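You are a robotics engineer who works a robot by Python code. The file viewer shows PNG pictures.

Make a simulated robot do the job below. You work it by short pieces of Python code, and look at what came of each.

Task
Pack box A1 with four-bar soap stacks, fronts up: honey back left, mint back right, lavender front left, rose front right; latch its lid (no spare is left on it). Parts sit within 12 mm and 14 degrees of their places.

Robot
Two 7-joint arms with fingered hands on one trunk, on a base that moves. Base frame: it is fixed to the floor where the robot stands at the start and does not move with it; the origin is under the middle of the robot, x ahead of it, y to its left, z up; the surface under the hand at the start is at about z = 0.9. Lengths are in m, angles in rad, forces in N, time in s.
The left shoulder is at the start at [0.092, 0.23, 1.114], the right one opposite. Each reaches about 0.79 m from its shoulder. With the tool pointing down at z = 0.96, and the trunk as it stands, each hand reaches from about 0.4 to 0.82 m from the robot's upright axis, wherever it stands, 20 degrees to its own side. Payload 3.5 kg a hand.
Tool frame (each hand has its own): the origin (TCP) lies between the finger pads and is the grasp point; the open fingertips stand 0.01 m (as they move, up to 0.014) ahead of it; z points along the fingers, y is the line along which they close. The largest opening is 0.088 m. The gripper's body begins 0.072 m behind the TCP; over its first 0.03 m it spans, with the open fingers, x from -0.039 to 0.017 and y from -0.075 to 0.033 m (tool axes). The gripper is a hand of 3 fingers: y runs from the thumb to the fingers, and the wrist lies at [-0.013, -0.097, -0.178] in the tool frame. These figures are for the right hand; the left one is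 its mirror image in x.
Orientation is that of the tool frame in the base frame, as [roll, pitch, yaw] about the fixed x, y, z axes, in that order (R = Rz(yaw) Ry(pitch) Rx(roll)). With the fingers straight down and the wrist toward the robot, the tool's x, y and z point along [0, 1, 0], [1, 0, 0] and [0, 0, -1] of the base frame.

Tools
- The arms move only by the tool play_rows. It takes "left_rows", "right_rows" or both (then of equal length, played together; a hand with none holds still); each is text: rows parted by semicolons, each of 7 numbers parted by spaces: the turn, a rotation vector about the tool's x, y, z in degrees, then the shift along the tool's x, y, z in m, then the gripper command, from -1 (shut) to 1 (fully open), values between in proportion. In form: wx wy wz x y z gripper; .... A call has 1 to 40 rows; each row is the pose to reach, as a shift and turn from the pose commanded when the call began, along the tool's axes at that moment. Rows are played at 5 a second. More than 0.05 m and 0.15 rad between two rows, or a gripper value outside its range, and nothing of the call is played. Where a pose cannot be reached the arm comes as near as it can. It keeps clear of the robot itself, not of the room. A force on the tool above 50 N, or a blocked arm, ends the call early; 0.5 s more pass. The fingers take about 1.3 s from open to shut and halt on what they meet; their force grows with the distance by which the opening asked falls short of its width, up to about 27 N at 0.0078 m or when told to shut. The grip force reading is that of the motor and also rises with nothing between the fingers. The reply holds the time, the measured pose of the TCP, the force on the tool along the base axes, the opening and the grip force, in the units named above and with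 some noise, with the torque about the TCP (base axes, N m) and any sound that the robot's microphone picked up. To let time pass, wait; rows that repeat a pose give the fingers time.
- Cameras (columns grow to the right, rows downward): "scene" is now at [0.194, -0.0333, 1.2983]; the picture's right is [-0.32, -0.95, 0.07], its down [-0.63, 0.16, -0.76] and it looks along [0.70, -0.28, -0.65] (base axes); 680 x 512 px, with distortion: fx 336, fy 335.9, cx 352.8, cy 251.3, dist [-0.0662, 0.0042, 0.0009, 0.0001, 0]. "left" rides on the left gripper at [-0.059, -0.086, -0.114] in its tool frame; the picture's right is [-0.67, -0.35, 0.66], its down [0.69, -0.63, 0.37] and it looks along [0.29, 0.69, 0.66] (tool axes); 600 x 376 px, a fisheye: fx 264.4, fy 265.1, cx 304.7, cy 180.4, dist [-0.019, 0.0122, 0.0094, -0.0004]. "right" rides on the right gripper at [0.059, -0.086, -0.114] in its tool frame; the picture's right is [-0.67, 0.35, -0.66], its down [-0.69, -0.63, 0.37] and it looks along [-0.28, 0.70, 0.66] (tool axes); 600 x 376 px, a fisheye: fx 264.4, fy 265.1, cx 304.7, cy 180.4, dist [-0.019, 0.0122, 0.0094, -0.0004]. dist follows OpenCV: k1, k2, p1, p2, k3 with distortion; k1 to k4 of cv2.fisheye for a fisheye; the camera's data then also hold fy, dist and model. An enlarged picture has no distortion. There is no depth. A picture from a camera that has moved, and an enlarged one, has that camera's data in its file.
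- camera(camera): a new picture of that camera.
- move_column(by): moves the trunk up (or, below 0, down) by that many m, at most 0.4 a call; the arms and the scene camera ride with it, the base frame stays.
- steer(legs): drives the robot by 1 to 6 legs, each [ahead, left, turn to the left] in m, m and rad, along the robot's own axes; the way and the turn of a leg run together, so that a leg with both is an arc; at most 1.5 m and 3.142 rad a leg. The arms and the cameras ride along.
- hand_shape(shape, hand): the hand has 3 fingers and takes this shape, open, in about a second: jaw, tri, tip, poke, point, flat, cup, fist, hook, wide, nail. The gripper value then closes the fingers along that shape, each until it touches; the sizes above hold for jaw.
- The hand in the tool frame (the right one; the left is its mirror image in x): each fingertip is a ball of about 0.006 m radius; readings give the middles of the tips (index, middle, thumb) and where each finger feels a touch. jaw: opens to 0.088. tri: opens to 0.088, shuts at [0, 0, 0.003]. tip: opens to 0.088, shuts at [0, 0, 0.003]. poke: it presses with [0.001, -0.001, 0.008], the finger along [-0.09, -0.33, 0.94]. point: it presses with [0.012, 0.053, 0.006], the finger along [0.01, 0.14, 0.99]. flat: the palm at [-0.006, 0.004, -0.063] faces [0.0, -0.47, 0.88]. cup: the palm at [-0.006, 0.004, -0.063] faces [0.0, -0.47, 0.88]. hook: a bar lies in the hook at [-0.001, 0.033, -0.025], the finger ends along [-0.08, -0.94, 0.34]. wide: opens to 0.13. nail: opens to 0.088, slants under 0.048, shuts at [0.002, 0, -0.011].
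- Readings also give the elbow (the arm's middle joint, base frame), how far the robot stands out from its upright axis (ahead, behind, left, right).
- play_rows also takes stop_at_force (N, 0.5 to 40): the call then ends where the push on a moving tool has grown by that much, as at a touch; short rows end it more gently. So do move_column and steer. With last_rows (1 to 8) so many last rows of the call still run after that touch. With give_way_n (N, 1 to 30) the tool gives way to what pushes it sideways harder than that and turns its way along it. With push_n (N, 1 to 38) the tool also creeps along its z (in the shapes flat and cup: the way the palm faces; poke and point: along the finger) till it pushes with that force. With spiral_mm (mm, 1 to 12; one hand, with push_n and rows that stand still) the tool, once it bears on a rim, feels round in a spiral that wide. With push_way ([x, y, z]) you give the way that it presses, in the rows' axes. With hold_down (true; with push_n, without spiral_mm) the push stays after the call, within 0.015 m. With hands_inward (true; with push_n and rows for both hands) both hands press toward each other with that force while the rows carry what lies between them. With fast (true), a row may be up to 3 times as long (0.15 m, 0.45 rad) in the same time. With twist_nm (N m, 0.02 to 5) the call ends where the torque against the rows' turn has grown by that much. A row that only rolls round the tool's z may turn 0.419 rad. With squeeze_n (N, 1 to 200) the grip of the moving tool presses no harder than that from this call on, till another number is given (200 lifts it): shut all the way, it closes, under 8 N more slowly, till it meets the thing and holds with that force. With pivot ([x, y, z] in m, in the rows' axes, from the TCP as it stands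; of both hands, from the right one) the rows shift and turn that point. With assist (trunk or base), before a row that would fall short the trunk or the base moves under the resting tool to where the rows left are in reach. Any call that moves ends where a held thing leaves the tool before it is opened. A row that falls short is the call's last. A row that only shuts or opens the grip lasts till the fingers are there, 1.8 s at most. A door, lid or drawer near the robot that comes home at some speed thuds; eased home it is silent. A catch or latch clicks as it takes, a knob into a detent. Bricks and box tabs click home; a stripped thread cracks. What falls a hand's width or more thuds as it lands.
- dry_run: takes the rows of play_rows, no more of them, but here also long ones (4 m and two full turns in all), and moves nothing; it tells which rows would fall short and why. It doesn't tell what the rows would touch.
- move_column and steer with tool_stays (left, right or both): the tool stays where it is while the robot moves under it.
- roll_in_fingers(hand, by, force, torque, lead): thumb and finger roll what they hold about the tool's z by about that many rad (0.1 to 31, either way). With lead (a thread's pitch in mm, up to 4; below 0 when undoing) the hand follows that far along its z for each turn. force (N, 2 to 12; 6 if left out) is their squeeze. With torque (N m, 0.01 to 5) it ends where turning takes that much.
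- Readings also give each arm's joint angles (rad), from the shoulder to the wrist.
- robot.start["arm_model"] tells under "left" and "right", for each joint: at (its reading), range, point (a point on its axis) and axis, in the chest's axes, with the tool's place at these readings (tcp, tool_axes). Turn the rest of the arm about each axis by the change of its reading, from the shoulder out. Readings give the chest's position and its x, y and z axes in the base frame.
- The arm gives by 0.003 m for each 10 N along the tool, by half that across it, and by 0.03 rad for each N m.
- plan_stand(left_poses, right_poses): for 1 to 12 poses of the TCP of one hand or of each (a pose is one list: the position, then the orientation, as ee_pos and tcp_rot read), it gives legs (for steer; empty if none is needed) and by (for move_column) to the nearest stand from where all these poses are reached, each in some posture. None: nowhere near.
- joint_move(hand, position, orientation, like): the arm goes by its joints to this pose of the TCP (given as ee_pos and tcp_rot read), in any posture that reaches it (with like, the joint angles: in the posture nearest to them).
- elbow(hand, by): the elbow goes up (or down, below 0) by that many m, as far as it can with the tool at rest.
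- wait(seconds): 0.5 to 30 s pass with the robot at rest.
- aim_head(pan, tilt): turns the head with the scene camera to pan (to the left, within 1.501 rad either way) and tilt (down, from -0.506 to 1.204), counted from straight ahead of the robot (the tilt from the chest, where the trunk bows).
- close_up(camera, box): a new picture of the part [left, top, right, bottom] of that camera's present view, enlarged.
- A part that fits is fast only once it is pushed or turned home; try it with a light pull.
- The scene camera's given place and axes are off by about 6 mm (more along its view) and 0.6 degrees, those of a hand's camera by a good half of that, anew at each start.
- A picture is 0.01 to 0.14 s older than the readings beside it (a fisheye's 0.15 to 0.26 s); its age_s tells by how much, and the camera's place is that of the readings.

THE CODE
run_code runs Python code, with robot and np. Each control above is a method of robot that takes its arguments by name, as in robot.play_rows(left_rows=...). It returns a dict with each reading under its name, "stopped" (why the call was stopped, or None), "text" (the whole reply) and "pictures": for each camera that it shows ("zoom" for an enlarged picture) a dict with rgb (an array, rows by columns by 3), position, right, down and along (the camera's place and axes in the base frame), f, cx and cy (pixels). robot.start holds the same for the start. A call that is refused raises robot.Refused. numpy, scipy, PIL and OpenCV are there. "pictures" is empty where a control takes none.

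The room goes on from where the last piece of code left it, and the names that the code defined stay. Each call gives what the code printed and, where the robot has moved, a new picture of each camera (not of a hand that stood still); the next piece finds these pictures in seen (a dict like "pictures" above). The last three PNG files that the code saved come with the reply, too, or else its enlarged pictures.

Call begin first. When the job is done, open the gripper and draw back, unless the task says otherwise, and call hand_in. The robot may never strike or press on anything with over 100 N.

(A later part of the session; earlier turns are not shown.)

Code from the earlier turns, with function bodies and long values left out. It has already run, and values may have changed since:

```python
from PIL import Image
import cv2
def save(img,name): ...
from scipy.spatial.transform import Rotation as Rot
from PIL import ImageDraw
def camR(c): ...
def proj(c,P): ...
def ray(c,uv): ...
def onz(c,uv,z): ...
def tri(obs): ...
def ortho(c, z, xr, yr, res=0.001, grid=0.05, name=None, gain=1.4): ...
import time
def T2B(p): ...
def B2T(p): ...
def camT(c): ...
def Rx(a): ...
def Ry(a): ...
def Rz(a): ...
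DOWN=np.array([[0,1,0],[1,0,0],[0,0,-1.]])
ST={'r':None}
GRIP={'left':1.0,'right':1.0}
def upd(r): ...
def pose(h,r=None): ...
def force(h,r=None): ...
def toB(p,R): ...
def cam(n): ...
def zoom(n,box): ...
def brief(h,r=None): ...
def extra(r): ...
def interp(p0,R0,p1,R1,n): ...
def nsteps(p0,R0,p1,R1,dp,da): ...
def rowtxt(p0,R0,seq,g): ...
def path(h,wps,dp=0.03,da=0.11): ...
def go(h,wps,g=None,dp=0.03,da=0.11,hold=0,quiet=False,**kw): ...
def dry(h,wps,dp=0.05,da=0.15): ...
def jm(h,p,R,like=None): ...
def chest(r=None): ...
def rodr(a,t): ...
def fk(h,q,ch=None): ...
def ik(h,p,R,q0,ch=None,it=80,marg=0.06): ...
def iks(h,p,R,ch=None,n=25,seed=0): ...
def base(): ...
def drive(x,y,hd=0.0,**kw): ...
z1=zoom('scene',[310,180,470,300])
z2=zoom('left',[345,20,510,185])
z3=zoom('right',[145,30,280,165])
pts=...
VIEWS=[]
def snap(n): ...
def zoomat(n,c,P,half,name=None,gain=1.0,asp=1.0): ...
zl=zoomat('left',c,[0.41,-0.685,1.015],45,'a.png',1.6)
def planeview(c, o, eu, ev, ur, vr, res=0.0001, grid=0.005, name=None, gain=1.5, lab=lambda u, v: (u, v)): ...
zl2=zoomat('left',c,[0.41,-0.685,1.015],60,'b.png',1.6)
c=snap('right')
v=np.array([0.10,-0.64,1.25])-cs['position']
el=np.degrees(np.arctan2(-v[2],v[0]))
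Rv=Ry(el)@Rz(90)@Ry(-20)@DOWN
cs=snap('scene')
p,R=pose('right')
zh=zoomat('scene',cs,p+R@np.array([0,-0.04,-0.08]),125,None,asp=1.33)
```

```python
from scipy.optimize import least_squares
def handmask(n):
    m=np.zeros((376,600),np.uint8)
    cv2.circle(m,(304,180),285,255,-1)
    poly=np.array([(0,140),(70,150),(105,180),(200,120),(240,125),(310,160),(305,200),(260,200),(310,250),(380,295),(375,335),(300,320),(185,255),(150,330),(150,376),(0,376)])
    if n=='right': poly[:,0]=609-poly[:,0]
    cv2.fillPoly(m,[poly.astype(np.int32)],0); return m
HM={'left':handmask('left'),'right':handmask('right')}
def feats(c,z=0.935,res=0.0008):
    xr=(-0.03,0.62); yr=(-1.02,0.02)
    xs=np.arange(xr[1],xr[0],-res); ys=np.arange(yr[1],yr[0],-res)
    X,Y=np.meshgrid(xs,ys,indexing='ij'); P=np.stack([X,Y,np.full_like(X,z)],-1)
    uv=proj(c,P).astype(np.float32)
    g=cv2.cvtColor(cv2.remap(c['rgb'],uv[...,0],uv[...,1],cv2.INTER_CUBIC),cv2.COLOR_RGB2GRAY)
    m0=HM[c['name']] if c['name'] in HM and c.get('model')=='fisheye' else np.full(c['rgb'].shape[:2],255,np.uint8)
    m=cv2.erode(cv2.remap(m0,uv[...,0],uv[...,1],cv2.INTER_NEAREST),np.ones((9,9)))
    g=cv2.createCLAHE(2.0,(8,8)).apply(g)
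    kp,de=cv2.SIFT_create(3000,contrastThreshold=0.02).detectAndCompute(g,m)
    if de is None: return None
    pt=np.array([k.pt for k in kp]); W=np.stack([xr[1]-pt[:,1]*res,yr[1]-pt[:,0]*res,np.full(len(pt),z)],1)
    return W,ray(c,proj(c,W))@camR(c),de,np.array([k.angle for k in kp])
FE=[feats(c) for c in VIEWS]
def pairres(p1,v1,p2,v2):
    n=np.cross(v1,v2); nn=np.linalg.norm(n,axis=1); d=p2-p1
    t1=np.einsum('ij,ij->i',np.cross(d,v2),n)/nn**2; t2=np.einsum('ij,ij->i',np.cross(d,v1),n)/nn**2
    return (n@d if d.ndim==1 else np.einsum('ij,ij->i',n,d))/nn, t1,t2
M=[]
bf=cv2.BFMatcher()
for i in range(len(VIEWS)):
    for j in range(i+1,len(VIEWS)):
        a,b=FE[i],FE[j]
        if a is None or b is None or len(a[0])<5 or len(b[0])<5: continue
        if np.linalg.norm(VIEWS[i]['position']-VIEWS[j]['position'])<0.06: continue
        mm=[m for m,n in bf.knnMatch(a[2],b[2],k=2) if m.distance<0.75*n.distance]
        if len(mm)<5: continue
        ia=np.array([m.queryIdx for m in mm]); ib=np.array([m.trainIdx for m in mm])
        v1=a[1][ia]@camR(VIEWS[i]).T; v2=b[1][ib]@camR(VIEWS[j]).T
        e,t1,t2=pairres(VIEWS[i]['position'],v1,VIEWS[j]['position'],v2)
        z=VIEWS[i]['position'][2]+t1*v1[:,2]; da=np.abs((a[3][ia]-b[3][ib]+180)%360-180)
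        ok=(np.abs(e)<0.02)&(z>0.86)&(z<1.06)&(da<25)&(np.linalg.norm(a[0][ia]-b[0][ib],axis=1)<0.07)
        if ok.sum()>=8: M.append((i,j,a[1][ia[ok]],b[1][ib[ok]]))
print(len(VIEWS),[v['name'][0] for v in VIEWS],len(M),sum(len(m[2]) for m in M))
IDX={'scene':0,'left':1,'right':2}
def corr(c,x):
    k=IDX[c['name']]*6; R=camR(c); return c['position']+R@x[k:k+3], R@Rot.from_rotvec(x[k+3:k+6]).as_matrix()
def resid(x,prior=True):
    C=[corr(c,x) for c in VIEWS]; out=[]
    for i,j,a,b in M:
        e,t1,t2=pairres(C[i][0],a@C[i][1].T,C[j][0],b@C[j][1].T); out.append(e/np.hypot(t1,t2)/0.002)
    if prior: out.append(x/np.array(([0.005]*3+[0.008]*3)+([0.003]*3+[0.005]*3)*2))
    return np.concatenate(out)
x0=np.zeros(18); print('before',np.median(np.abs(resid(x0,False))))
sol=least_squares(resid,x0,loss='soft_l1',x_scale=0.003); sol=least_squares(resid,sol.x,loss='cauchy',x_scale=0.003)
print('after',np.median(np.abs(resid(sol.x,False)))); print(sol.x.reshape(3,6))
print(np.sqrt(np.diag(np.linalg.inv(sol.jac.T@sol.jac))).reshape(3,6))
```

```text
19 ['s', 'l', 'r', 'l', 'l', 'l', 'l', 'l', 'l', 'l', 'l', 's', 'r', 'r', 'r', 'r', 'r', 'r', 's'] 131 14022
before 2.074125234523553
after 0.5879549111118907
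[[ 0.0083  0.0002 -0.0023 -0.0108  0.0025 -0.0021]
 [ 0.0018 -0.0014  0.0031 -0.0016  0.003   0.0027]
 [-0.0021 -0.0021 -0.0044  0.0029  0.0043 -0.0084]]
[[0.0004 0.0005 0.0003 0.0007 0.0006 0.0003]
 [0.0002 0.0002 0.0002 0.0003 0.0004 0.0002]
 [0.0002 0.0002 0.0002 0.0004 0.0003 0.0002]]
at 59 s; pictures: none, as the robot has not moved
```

```python
CAL=sol.x.copy()
def fix(c,n=None):
    d=dict(c); d['name']=n or c['name']
    if d.get('fixed'): return d
    p,R=corr(d,CAL); d['position']=p; d['right'],d['down'],d['along']=R.T; d['fixed']=True; return d
def cam(n): return fix(camT(robot.camera(camera=n)['pictures'][n]),n)
def zoom(n,box): return fix(camT(robot.close_up(camera=n,box=[int(b) for b in box])['pictures']['zoom']),n)
def sn(n): return fix(camT(seen[n]),n)
def tips(h,r=None):
    r=r or ST['r']; p,R=pose(h,r); return p+np.array(r[h+'_fingertips'])@R.T
def mark(c,P,name,rad=None,gain=1.4,lines=None):
    I=Image.fromarray(np.clip(c['rgb']*float(gain),0,255).astype(np.uint8)); D=ImageDraw.Draw(I)
    if P is not None:
        for p in np.asarray(P).reshape(-1,3):
            u,v=proj(c,p); r_=3 if rad is None else rad*c['f']/((p-c['position'])@c['along'])
            D.ellipse([u-r_,v-r_,u+r_,v+r_],outline=(255,0,0))
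    for L in lines or []:
        L=np.asarray(L); Q=np.concatenate([np.linspace(a,b,8) for a,b in zip(L[:-1],L[1:])]); D.line([tuple(x) for x in proj(c,Q)],fill=(255,255,0))
    if name: I.save(name)
    return I
c=cam('scene'); z=zoomat('scene',c,tips('right').mean(0),60); mark(z,tips('right'),'a.png',0.006)
c=cam('right'); z=zoomat('right',c,pose('right')[0],90); mark(z,tips('right'),'b.png',0.006)
c=cam('left'); z=zoomat('left',c,pose('left')[0],100); mark(z,tips('left'),'c.png',0.006)
VW=[fix(v) for v in VIEWS]
z1f,z2f,z3f,zlf,zl2f=fix(z1,'scene'),fix(z2,'left'),fix(z3,'right'),fix(zl,'left'),fix(zl2,'left')
for k,v in pts.items(): print(k,*tri([(z1f,v[0]),(z2f,v[1]),(z3f,v[2])]))
print(tri([(zlf,(305,148)),(zl2f,(328,113)),(z2f,(127,480)),(z1f,(115,256))]))
print(tri([(zlf,(236,214)),(zl2f,(299,151))]),tri([(zlf,(345,327)),(zl2f,(383,231))]))
```

```text
Lfront [ 0.3627 -0.7003  1.0417] [0.0008, 0.0014, 0.0009]
Lback [ 0.4717 -0.6956  1.041 ] [0.0007, 0.0021, 0.0016]
Rfront [ 0.3925 -0.9852  1.0264] [0.002, 0.004, 0.0024]
Rback [ 0.4843 -0.9681  1.0413] [0.0005, 0.002, 0.0021]
labBL [ 0.334  -0.8177  0.9864] [0.001, 0.0013, 0.0015]
labBR [ 0.3357 -0.859   0.986 ] [0.0011, 0.002, 0.0021]
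(array([ 0.3626, -0.7002,  1.0411]), [0.001, 0.0008, 0.001, 0.0012])
(array([ 0.361 , -0.6875,  1.0408]), [0.0008, 0.0008]) (array([ 0.3591, -0.6866,  1.0184]), [0.0005, 0.0005])
at 59 s; pictures: a.png, b.png, c.png
```

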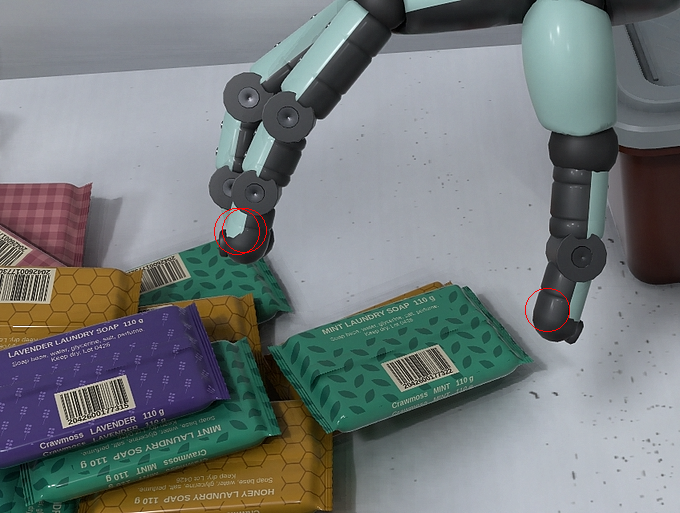

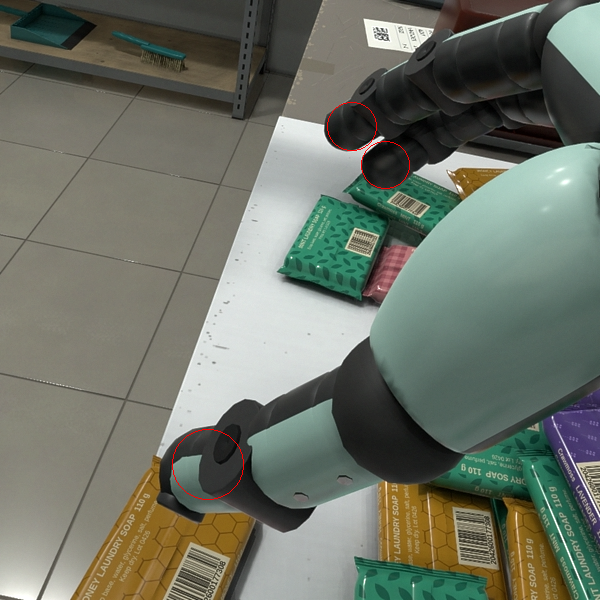

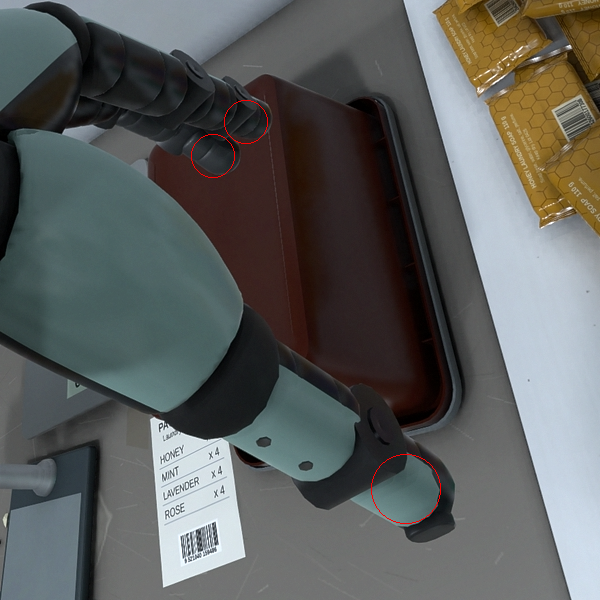

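```python
def prep(c):
    g=cv2.cvtColor(c['rgb'],cv2.COLOR_RGB2GRAY).astype(np.float32)
    m=HM[c['name']] if c['name'] in HM and c.get('model')=='fisheye' else c.get('mask',np.full(g.shape,255,np.uint8))
    return g,m
def sweep(views,xr,yr,zs,res=0.001,win=9,topf=0.5):
    xs=np.arange(xr[1],xr[0],-res); ys=np.arange(yr[1],yr[0],-res); X,Y=np.meshgrid(xs,ys,indexing='ij')
    H,W=X.shape; st=4; Xs,Ys=np.meshgrid(xr[1]-(np.arange(H//st+2)*st+ (st-1)/2-st*0)*res, yr[1]-(np.arange(W//st+2)*st+(st-1)/2)*res,indexing='ij')
    G=[prep(c) for c in views]; n=len(views)
    prs=[(i,j) for i in range(n) for j in range(i+1,n) if 0.05<np.linalg.norm(views[i]['position']-views[j]['position'])<0.45]
    vol=np.zeros((len(zs),H,W),np.float32); bx=lambda a: cv2.blur(a,(win,win))
    for k,z in enumerate(zs):
        N=[];V=[]
        for c,(g,m) in zip(views,G):
            uv=proj(c,np.stack([Xs,Ys,np.full_like(Xs,z)],-1)).astype(np.float32)
            uv=cv2.resize(uv,None,fx=st,fy=st,interpolation=cv2.INTER_LINEAR)[:H,:W]
            a=cv2.GaussianBlur(cv2.remap(g,uv[...,0],uv[...,1],cv2.INTER_LINEAR),(0,0),0.8)
            a=a-bx(a); a=a/np.sqrt(bx(a*a)+2.0); N.append(a); V.append((cv2.remap(m,uv[...,0],uv[...,1],cv2.INTER_NEAREST)>0).astype(np.float32))
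        s=np.zeros((H,W),np.float32); w=np.zeros((H,W),np.float32)
        for i,j in prs:
            v=V[i]*V[j]; s+=np.maximum(bx(N[i]*N[j]),0)**2*v; w+=v
        vol[k]=cv2.blur(s/(w+1),(3,3))
    kb=vol.argmax(0); Z=np.asarray(zs)[kb]; conf=vol.max(0)
    return dict(X=X,Y=Y,Z=cv2.medianBlur(Z.astype(np.float32),5),conf=conf,xr=xr,yr=yr,res=res)
def gridim(im,xr,yr,res,grid=0.05,scale=1):
    I=Image.fromarray(im); 
    if scale!=1: I=I.resize((int(I.width*scale),int(I.height*scale)),Image.BICUBIC)
    res=res/scale; D=ImageDraw.Draw(I,'RGBA')
    for x in np.arange(np.ceil(xr[0]/grid)*grid,xr[1],grid):
        v=(xr[1]-x)/res; D.line([(0,v),(I.width,v)],fill=(255,255,255,60)); D.text((2,v-11),'%.2f'%x,fill=(255,255,0,255))
    for y in np.arange(np.ceil(yr[0]/grid)*grid,yr[1],grid):
        u=(yr[1]-y)/res; D.line([(u,0),(u,I.height)],fill=(255,255,255,60)); D.text((u+2,2),'%.2f'%y,fill=(255,255,0,255))
    return I
def trueortho(hm,views):
    P=np.stack([hm['X'],hm['Y'],hm['Z']],-1); best=np.full(P.shape[:2],-1e9); out=np.zeros(P.shape,np.uint8)
    for c in views:
        uv=proj(c,P).astype(np.float32); m=cv2.remap(prep(c)[1],uv[...,0],uv[...,1],cv2.INTER_NEAREST)>0
        d=c['position']-P; L=np.linalg.norm(d,axis=-1); s=(d[...,2]/L)**3/np.sqrt(L)*m-(~m)*1e8
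        im=cv2.remap(c['rgb'],uv[...,0],uv[...,1],cv2.INTER_CUBIC); k=s>best; out[k]=im[k]; best[k]=s[k]
    return np.clip(out*1.5,0,255).astype(np.uint8)
def showhm(hm,views,n1='a.png',n2='b.png',scale=1.5,zr=(0.895,1.0)):
    col=cv2.applyColorMap(np.clip((hm['Z']-zr[0])/(zr[1]-zr[0])*255,0,255).astype(np.uint8),cv2.COLORMAP_TURBO)[...,::-1].copy()
    col[hm['conf']<0.03]=0
    gridim(col,hm['xr'],hm['yr'],hm['res'],scale=scale).save(n1)
    gridim(trueortho(hm,views),hm['xr'],hm['yr'],hm['res'],scale=scale).save(n2)
t=time.time()
use=[VW[i] for i in (0,1,3,6,7,8,9,10,11,14,15,16)]
hm=sweep(use,(-0.04,0.60),(-0.70,0.02),np.arange(0.89,1.02,0.002)); print(time.time()-t)
showhm(hm,use)
k=(hm['X']>0.2)&(hm['X']<0.3)&(hm['Y']<-0.65)&(hm['conf']>0.08); print('table z',np.median(hm['Z'][k]),k.sum())
```

```text
27.771016359329224
table z 0.902 1325
at 59 s; pictures: a.png, b.png
```

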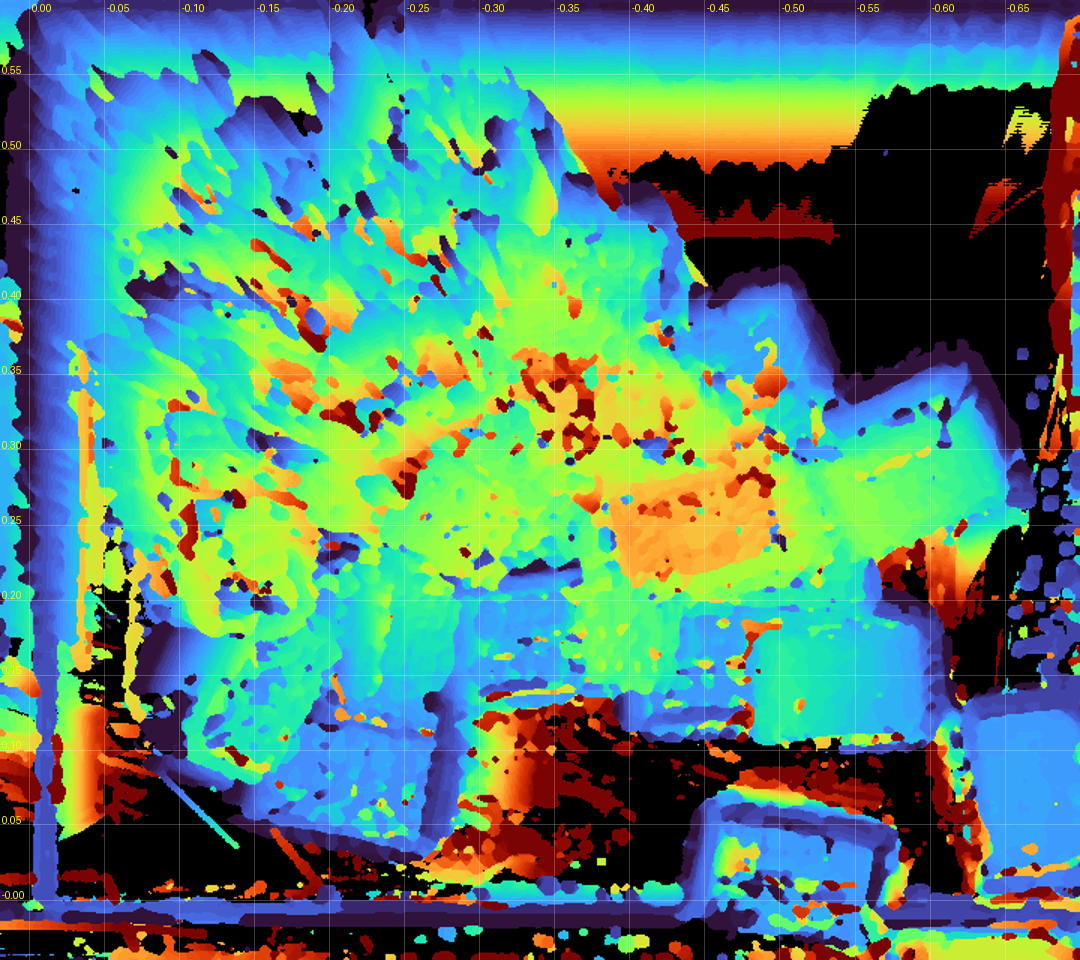

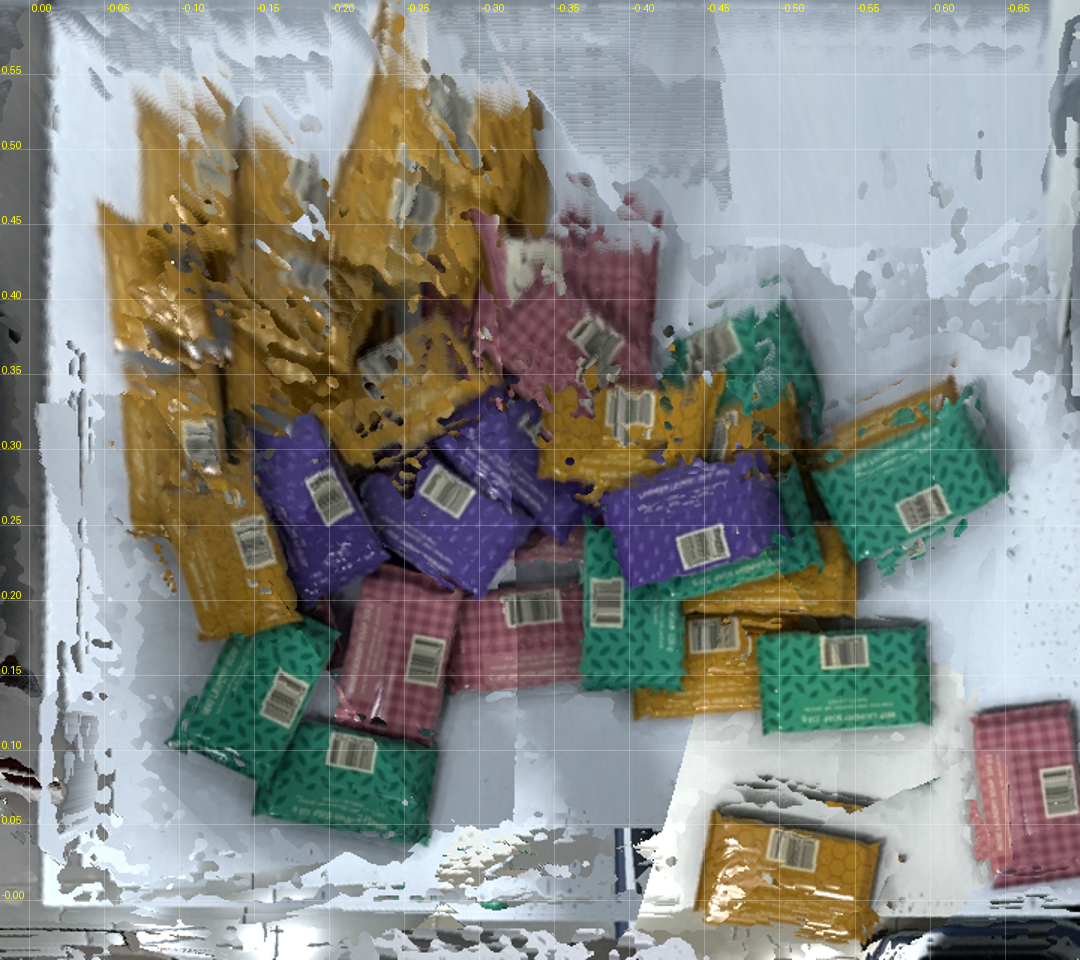

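```python
go('right',[([0.05,-0.72,1.22],Rz(90)@Ry(-30)@DOWN)],g=1.0)
r=upd(robot.move_column(by=-0.13)); print(chest(),r['trunk travel left (down, up)'],r['stopped'])
go('right',[([0.0,-0.72,1.05],Ry(20)@Rz(90)@Ry(-30)@DOWN)])
c=cam('right'); print(c['position'])
planeview(c,[0,-0.66,0],[1,0,0],[0,0,1],(-0.45,0.15),(0.4,1.35),res=0.0015,grid=0.05,name='a.png',gain=2.5)
```

```text
right p [ 0.0485 -0.7208  1.2218] z [-0.    0.5  -0.87] y [-0.    0.87  0.5 ] F [ 0.3 -0.2  0.6] open 0.088 gf 0.0 q [0.812, 1.136, -0.284, 2.019, 2.594, -1.332, -0.271] elb [-0.12 -1.07  1.19] stop: None
  > right joints allow a turn about the tool's z of: [3.142, -0.524]
(array([-0.3   , -0.588 ,  1.1114]), array([[ 0.9828, -0.0077,  0.1846],
       [ 0.0075,  1.    ,  0.0019],
       [-0.1846, -0.0004,  0.9828]])) [-0.191, 0.264] None
right p [-0.     -0.7195  1.0494] z [-0.3   0.51 -0.81] y [0.17 0.86 0.48] F [ 0.4 -0.  -0.2] open 0.088 gf 0.1 q [0.635, 1.243, -0.141, 2.262, 2.686, -1.243, -0.079] elb [-0.13 -1.09  1.03] stop: None
  > right joints allow a turn about the tool's z of: [0.873, -0.349]
[-0.0409 -0.855   1.1219]
at 64 s; pictures: scene, right, left, a.png
```

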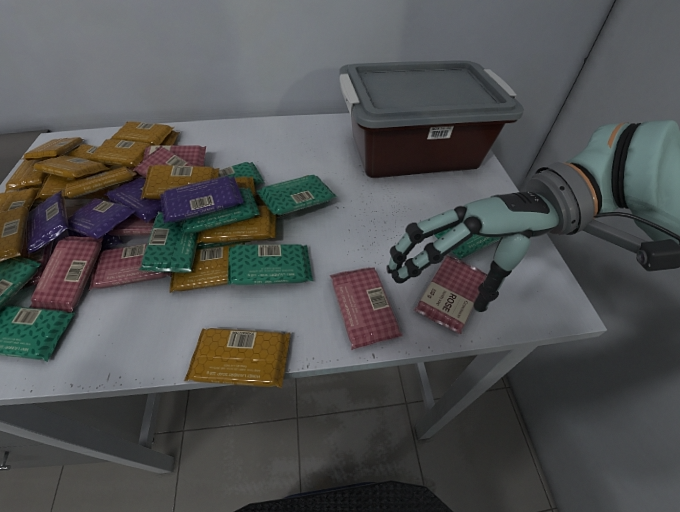

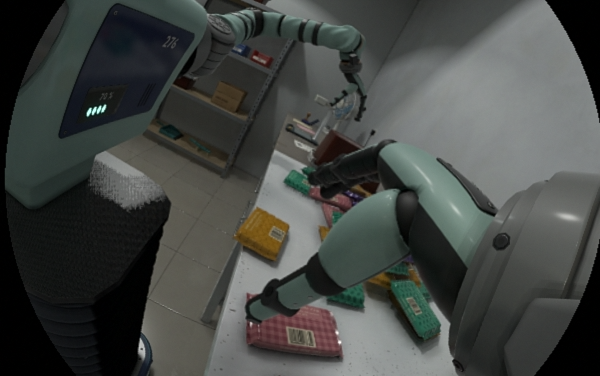

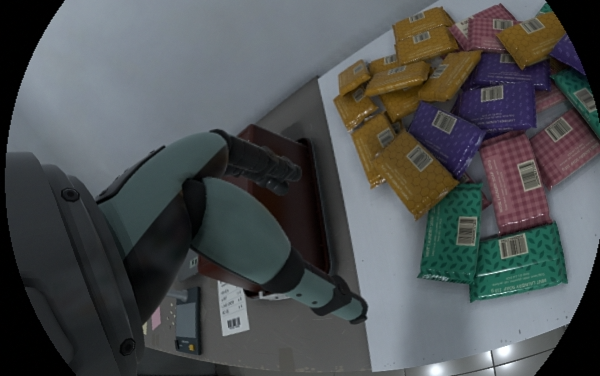

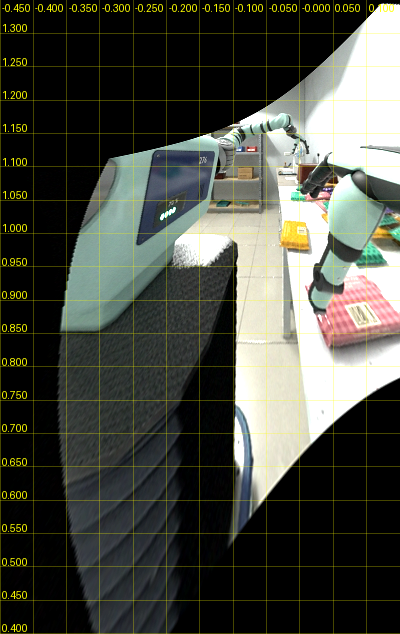

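```python
go('right',[([0.10,-0.72,1.15],Rz(45)@Ry(-10)@DOWN)])
go('left',[([0.12,-0.30,1.15],Rz(-30)@Ry(-10)@DOWN)])
drive(-0.262,-0.665)
upd(robot.aim_head(pan=-0.2,tilt=0.5))
c=cam('scene'); LATCH=[[0.3626,-0.7002,1.041],[0.4717,-0.6956,1.041],[0.4843,-0.9681,1.041]]
z=zoomat('scene',c,[0.42,-0.83,1.0],85,asp=1.33); mark(z,LATCH,'a.png',gain=1.8)
```

```text
right p [ 0.1013 -0.719   1.1509] z [ 0.12  0.12 -0.99] y [0.7  0.69 0.17] F [ 0.4  0.3 -0.6] open 0.088 gf 0.0 q [1.578, 1.408, -0.641, 2.197, 2.135, -1.461, 0.953] elb [-0.07 -1.06  1.19] stop: None
  > right joints allow a turn about the tool's z of: [2.094, -1.222]
left p [ 0.1181 -0.3014  1.1509] z [ 0.16 -0.09 -0.98] y [ 0.85 -0.49  0.18] F [ 0.  -0.1 -0.6] open 0.0877 gf 0.1 q [1.527, 1.909, -0.824, 2.11, 2.286, -1.192, 0.527] elb [-0.21 -0.07  1.23] stop: None
  > left joints allow a turn about the tool's z of: [0.873, -1.571]
base [-0.259  -0.6683  0.0103] None [0.507, 0.262, 0.591, 0.545]
at 72 s; pictures: scene, right, left, a.png
```

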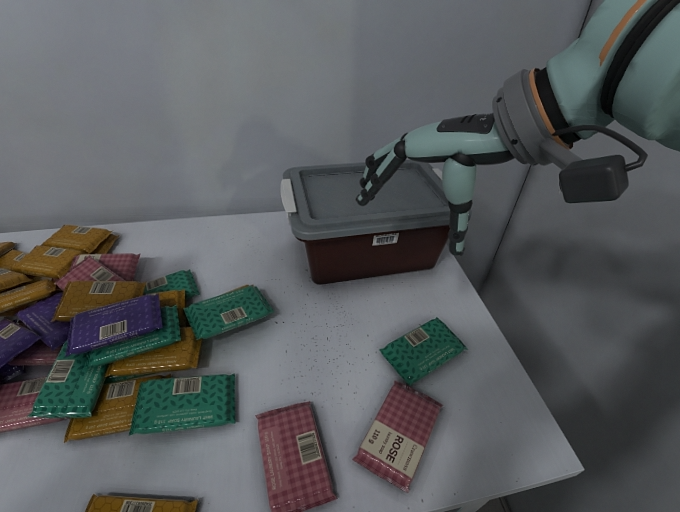

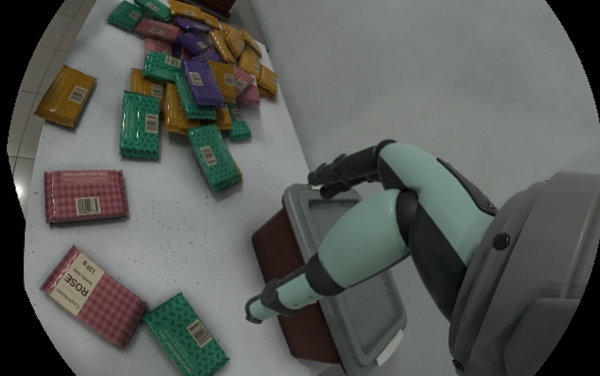

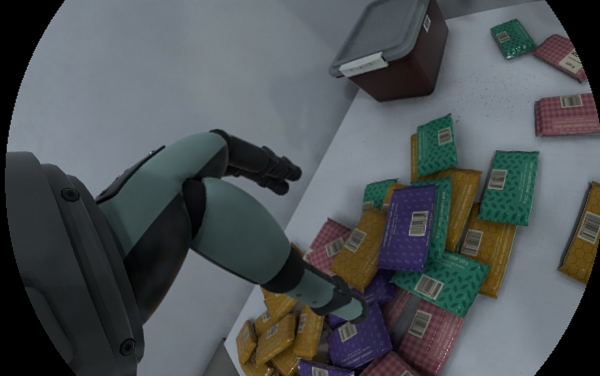

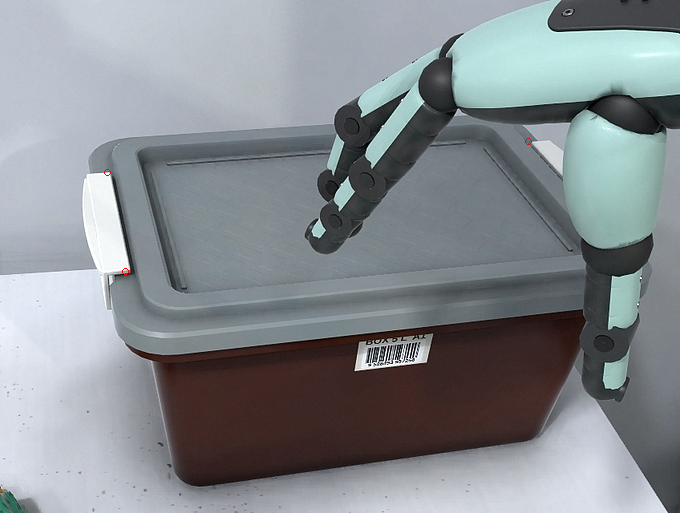

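```python
BC=np.array([0.4235,-0.8342,0]); BYAW=2.6
def BX(x,y,z): return BC+Rz(BYAW)@np.array([x,y,z])
def toBX(p): return (np.asarray(p)-BC)@Rz(BYAW)
Rh=Rz(15)@Ry(-5)@DOWN
go('right',[(BX(0,-0.03,1.12),Rh)],g=-1.0)
go('right',[(BX(0,-0.03,1.06),Rh)],quiet=True)
r=go('right',[(BX(0,-0.03,1.02),Rh)],dp=0.004,stop_at_force=4)
print(toBX(tips('right')))
r=upd(robot.hand_shape(shape='poke',hand='left')); print(r['left_fingertips'],r['left_opening']); extra(r)
```

```text
right p [ 0.423  -0.8635  1.1208] z [ 0.08  0.03 -1.  ] y [0.96 0.26 0.08] F [-0.3 -0.  -0.7] open 0.0282 gf 0.1 q [1.703, 0.969, -0.897, 1.236, 1.759, -1.567, 0.846] elb [ 0.09 -1.05  1.18] stop: None
  > right joints allow a turn about the tool's z of: [1.571, -0.873]
right p [ 0.4265 -0.8636  1.0425] z [ 0.09  0.02 -1.  ] y [0.96 0.26 0.09] F [0.7 0.7 0.9] open 0.0 gf 26.8 q [1.538, 0.977, -0.908, 1.349, 1.606, -1.403, 0.853] elb [ 0.09 -1.06  1.13] stop: stopped in row 7 (right hand): the force on the tool changed by as much as was asked; the commanded pose now lies on the row's line, as far along as the tool got
  > right joints allow a turn about the tool's z of: [1.745, -1.047]
  > stopped in row 7 (right hand): the force on the tool changed by as much as was asked; the commanded pose now lies on the row's line, as far along as the tool got
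[[-0.0009 -0.0255  1.0408]
 [ 0.0037 -0.0387  1.0404]
 [ 0.004  -0.0306  1.0419]]
[[-0.0017, 0.0052, 0.0042], [0.0078, -0.002, -0.0339], [-0.0089, 0.0019, -0.0309]] 0.0001
at 79 s; pictures: scene, right, left
```

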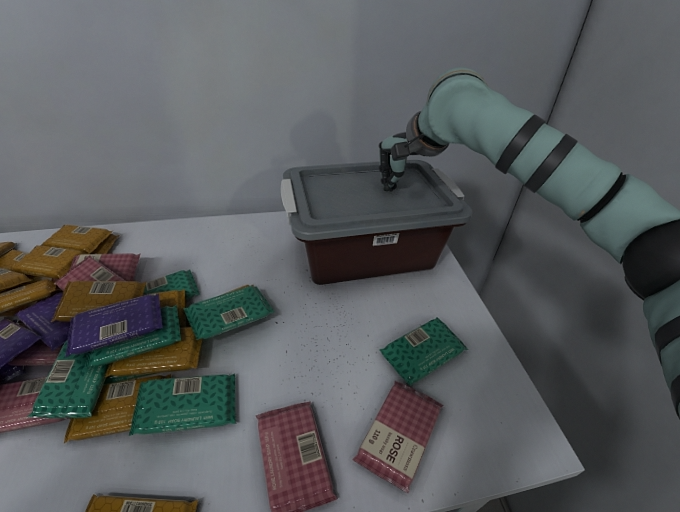

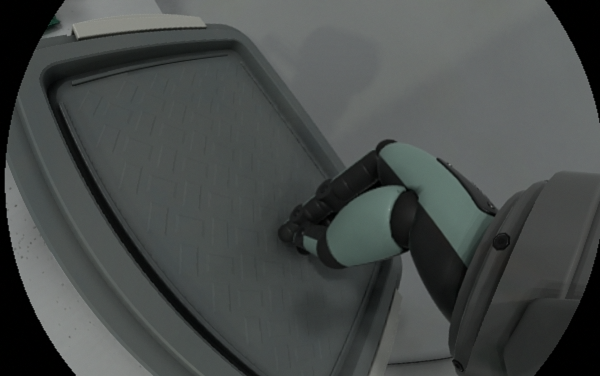

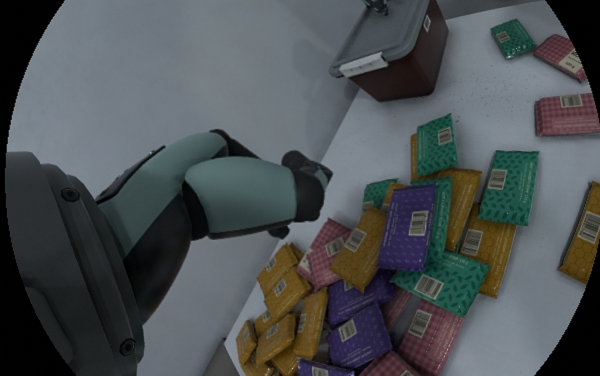

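```python
def still(h,n=3,g=None,quiet=False,**kw):
    if g is not None: GRIP[h]=g
    r=upd(robot.play_rows(**{h+'_rows':'; '.join(['0 0 0 0 0 0 %.4f'%GRIP[h]]*n)},**kw))
    if not quiet: brief(h); extra(r)
    return r
still('right',6,push_n=15,hold_down=True)
Rp=Rz(-15)@Ry(-12)@DOWN
def tipto(h,P,R,i=0): return np.asarray(P)-R@np.array(ST['r'][h+'_fingertips'][i])
go('left',[(tipto('left',BX(0,0.152,1.12),Rp),Rp),(tipto('left',BX(0,0.152,1.058),Rp),Rp)],g=1.0)
print(toBX(tips('left')),ST['r']['left_fingertips']); brief('right')
c=cam('scene'); z=zoomat('scene',c,BX(0,0.15,1.04),35); mark(z,tips('left')[:1],'a.png',0.006,gain=1.8)
```

```text
right p [ 0.4264 -0.8633  1.042 ] z [ 0.1   0.03 -1.  ] y [0.96 0.26 0.1 ] F [ 3.2 -2.  13.3] open 0.0 gf 27.0 q [1.532, 0.976, -0.906, 1.347, 1.597, -1.396, 0.852] elb [ 0.09 -1.06  1.13] stop: None
  > right_touch: [-, [-0.007, -0.0014, 0.0031], -]
  > right joints allow a turn about the tool's z of: [1.745, -1.047]
left p [ 0.4181 -0.6804  1.0583] z [ 0.2  -0.05 -0.98] y [ 0.95 -0.25  0.21] F [0.3 0.5 0.3] open 0.0001 gf 0.0 q [1.824, 0.567, -1.182, 1.223, 1.401, -1.332, 1.253] elb [ 0.12 -0.41  1.17] stop: None
  > left joints allow a turn about the tool's z of: [1.222, -1.222]
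[[ 0.0011  0.1521  1.0558]
 [-0.0068  0.165   1.096 ]
 [-0.0098  0.1515  1.0919]] [[-0.0019, -0.0005, 0.0025], [0.008, -0.0034, -0.0392], [-0.0058, -0.003, -0.035]]
right p [ 0.4255 -0.8634  1.0421] z [ 0.1   0.03 -1.  ] y [0.96 0.26 0.1 ] F [-0.4  0.5 15. ] open 0.0 gf 27.2 q [1.534, 0.977, -0.906, 1.354, 1.599, -1.398, 0.857] elb [ 0.09 -1.06  1.13] stop: None
at 85 s; pictures: scene, left, a.png
```

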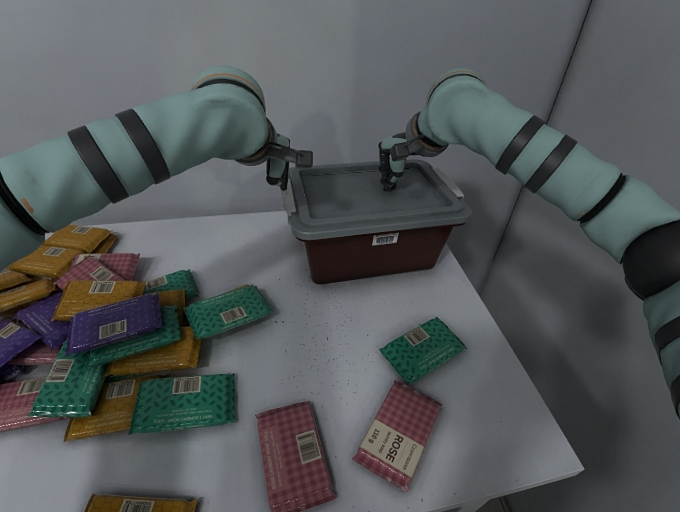

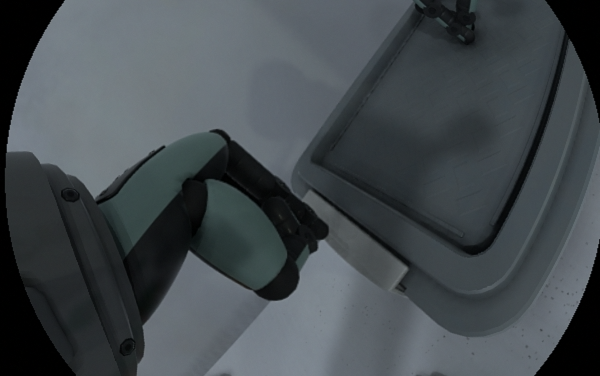

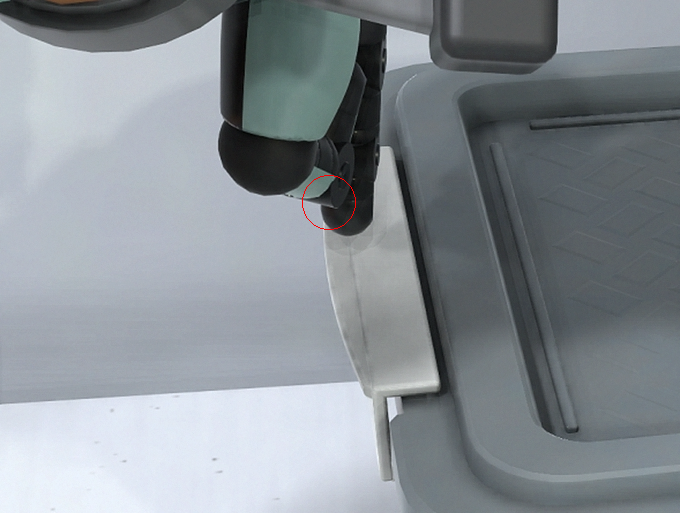

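```python
c=cam('left'); z=zoomat('left',c,BX(0,0.15,1.04),75)
mark(z,tips('left')[:1],'a.png',0.006,gain=2,lines=[[LATCH[0],LATCH[1]],[BX(-0.0545,0.1505,1.041),BX(0.0545,0.1505,1.041)]])
c=cam('right'); z=zoomat('right',c,BX(0,0.15,1.04),75)
mark(z,tips('left')[:1],'b.png',0.006,gain=2,lines=[[LATCH[0],LATCH[1]],[BX(-0.0545,0.1505,1.041),BX(0.0545,0.1505,1.041)]])
```

```text
at 85 s; pictures: a.png, b.png
```

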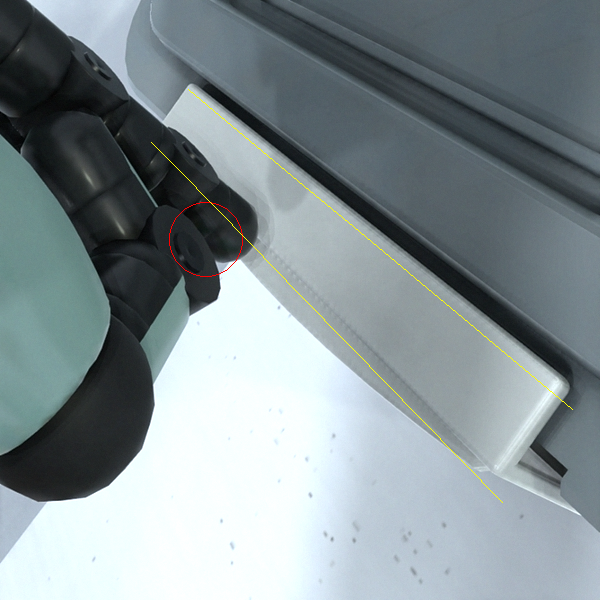

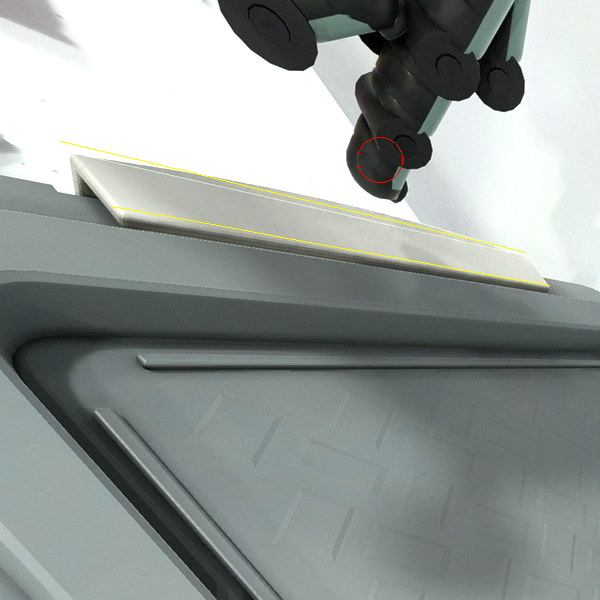

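```python
go('left',[(tipto('left',BX(0,0.153,1.058),Rp),Rp)],quiet=True)
r=go('left',[(tipto('left',BX(0,0.153,1.04),Rp),Rp)],dp=0.003,stop_at_force=3); print(toBX(tips('left'))[0])
p,R=pose('left'); d=Rz(BYAW)@np.array([0,1,0])
r=go('left',[(p+d*0.001,R),(p+d*0.002,R),(p+d*0.012,R)],dp=0.001,push_n=9); print(toBX(tips('left'))[0]); brief('right')
c=cam('scene'); z=zoomat('scene',c,BX(0,0.15,1.04),35,'a.png',1.8)
```

```text
left p [ 0.4183 -0.6792  1.0527] z [ 0.2  -0.05 -0.98] y [ 0.94 -0.25  0.21] F [-1.  -0.3  0.6] open 0.0001 gf 0.1 q [1.806, 0.578, -1.185, 1.248, 1.381, -1.325, 1.267] elb [ 0.12 -0.4   1.16] stop: stopped in row 6 (left hand): the force on the tool changed by as much as was asked; the commanded pose now lies on the row's line, as far along as the tool got
  > left joints allow a turn about the tool's z of: [1.222, -1.222]
  > stopped in row 6 (left hand): the force on the tool changed by as much as was asked; the commanded pose now lies on the row's line, as far along as the tool got
[0.0013 0.1532 1.0502]
left p [ 0.4165 -0.6665  1.0293] z [ 0.2  -0.05 -0.98] y [ 0.94 -0.25  0.21] F [ 0.5 -0.6 -0.7] open 0.0001 gf 0.1 q [1.756, 0.618, -1.19, 1.312, 1.34, -1.3, 1.285] elb [ 0.13 -0.39  1.15] stop: None
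  > left joints allow a turn about the tool's z of: [1.222, -1.396]
[0.0022 0.1656 1.0262]
right p [ 0.4255 -0.8635  1.0421] z [ 0.1   0.03 -1.  ] y [0.96 0.26 0.1 ] F [-0.4  0.5 15. ] open 0.0 gf 27.6 q [1.534, 0.977, -0.906, 1.354, 1.599, -1.398, 0.857] elb [ 0.09 -1.06  1.13] stop: None
at 90 s; pictures: scene, left, a.png
```

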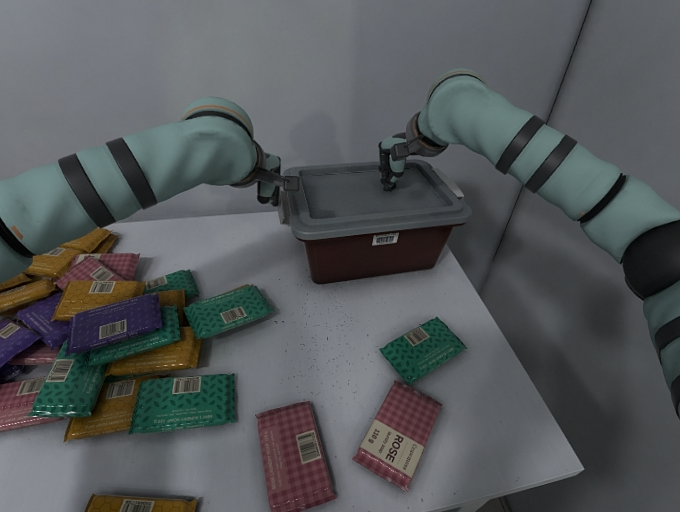

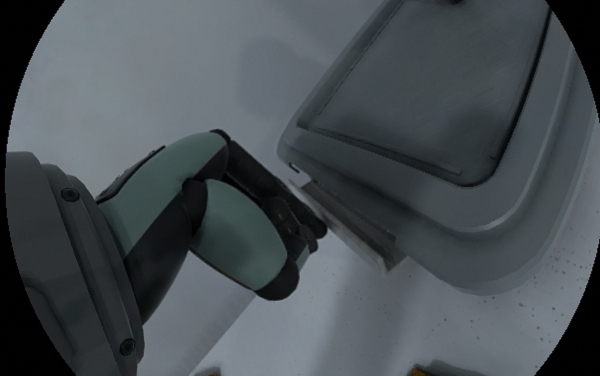

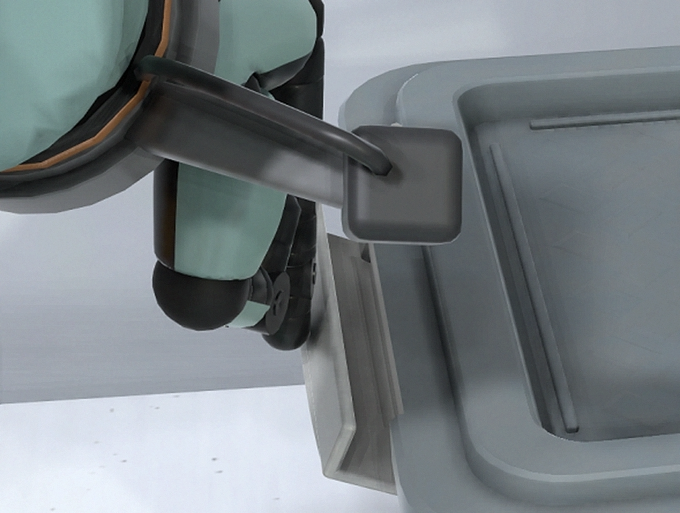

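```python
p,R=pose('left')
go('left',[(p+d*0.02,R),(p+d*0.02+[0,0,0.06],R)],dp=0.01)
p,R=pose('right'); go('right',[(p+[0,0,0.05],R)],dp=0.01)
c=cam('scene'); z=zoomat('scene',c,BX(0,0.15,1.04),35,'a.png',1.8)
```

```text
left p [ 0.4131 -0.6461  1.0888] z [ 0.2  -0.05 -0.98] y [ 0.94 -0.25  0.21] F [-0.5  0.3 -0.6] open 0.0001 gf 0.1 q [1.831, 0.672, -1.134, 1.295, 1.47, -1.384, 1.22] elb [ 0.12 -0.38  1.18] stop: None
  > left joints allow a turn about the tool's z of: [1.222, -1.396]
right p [ 0.4266 -0.8632  1.0836] z [ 0.09  0.02 -1.  ] y [0.96 0.26 0.09] F [-0.1 -0.6  0.1] open 0.0 gf 27.2 q [1.621, 0.972, -0.894, 1.3, 1.677, -1.491, 0.857] elb [ 0.09 -1.06  1.15] stop: None
  > right joints allow a turn about the tool's z of: [1.745, -1.047]
at 94 s; pictures: scene, right, left, a.png
```

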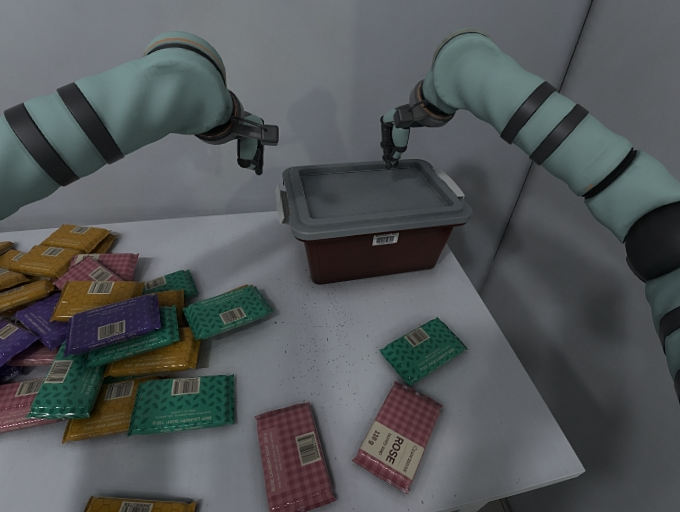

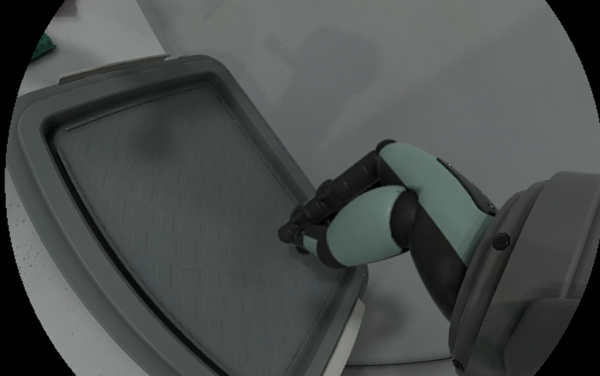

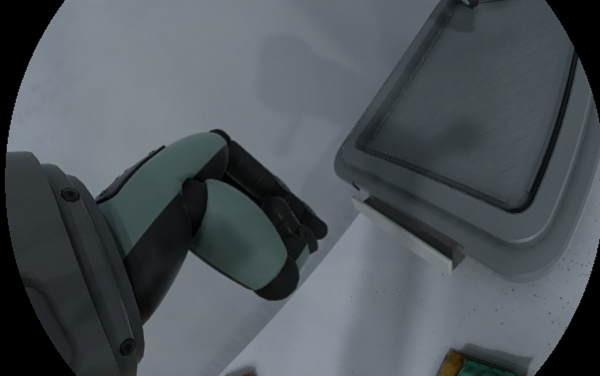

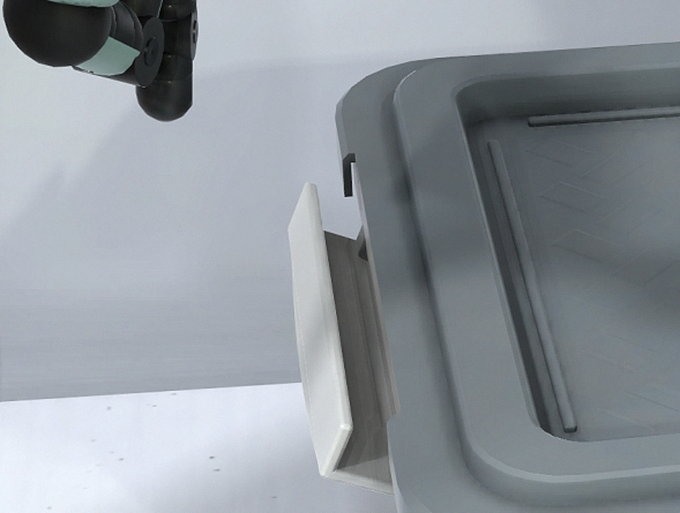

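```python
r=upd(robot.hand_shape(shape='poke',hand='right')); r=upd(robot.hand_shape(shape='jaw',hand='left')) if False else r
Rq=Rz(0)@Ry(-12)@DOWN
GRIP['right']=1.0
go('right',[(tipto('right',BX(0,-0.152,1.10),Rq),Rq)]); 
go('right',[(tipto('right',BX(0,-0.153,1.06),Rq),Rq)],quiet=True)
Rl=Rz(-25)@Ry(-15)@DOWN
go('left',[(tipto('left',BX(-0.01,0.04,1.09),Rl),Rl),(tipto('left',BX(-0.01,0.04,1.056),Rl),Rl)])
r=go('left',[(tipto('left',BX(-0.01,0.04,1.03),Rl),Rl)],dp=0.003,stop_at_force=3); print(toBX(tips('left'))[0])
still('left',6,push_n=14,hold_down=True)
c=cam('right'); z=zoomat('right',c,BX(0,-0.15,1.04),75)
mark(z,tips('right')[:1],'a.png',0.006,gain=2,lines=[[BX(-0.0545,-0.1365,1.041),BX(0.0545,-0.1365,1.041)],[BX(-0.0545,-0.1505,1.041),BX(0.0545,-0.1505,1.041)]])
print(toBX(tips('right'))[0])
```

```text
right p [ 0.4242 -0.9879  1.105 ] z [ 0.21 -0.   -0.98] y [0.98 0.01 0.21] F [-0.2  1.   0.3] open 0.0 gf 0.0 q [1.524, 1.21, -0.836, 1.389, 1.564, -1.419, 0.946] elb [ 0.05 -1.11  1.16] stop: None
  > right joints allow a turn about the tool's z of: [1.745, -1.222]
left p [ 0.4093 -0.7921  1.061 ] z [ 0.24 -0.11 -0.96] y [ 0.87 -0.4   0.27] F [-0.2 -0.2 -0.3] open 0.0001 gf 0.1 q [1.874, 0.314, -1.161, 1.004, 1.325, -1.187, 1.105] elb [ 0.13 -0.48  1.16] stop: None
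  > left joints allow a turn about the tool's z of: [0.873, -0.873]
left p [ 0.4123 -0.7901  1.0426] z [ 0.23 -0.11 -0.97] y [ 0.87 -0.41  0.25] F [ 0.4 -0.7  1.5] open 0.0001 gf 0.0 q [1.845, 0.309, -1.164, 1.0, 1.309, -1.162, 1.087] elb [ 0.13 -0.48  1.15] stop: stopped in row 8 (left hand): the force on the tool changed by as much as was asked; the commanded pose now lies on the row's line, as far along as the tool got
  > left_touch: [[-0.0043, 0.0016, 0.0086], -, -]
  > left joints allow a turn about the tool's z of: [0.873, -0.873]
  > stopped in row 8 (left hand): the force on the tool changed by as much as was asked; the commanded pose now lies on the row's line, as far along as the tool got
[-0.0097  0.0422  1.0411]
left p [ 0.4116 -0.7895  1.0402] z [ 0.24 -0.11 -0.96] y [ 0.87 -0.41  0.26] F [ 0.9 -1.7 13.1] open 0.0001 gf 0.2 q [1.838, 0.312, -1.164, 1.005, 1.297, -1.152, 1.089] elb [ 0.13 -0.48  1.15] stop: None
  > left_touch: [[-0.0034, 0.0027, 0.0082], -, -]
  > left joints allow a turn about the tool's z of: [0.873, -0.873]
[-0.0002 -0.1536  1.0606]
at 105 s; pictures: scene, right, left, a.png
```

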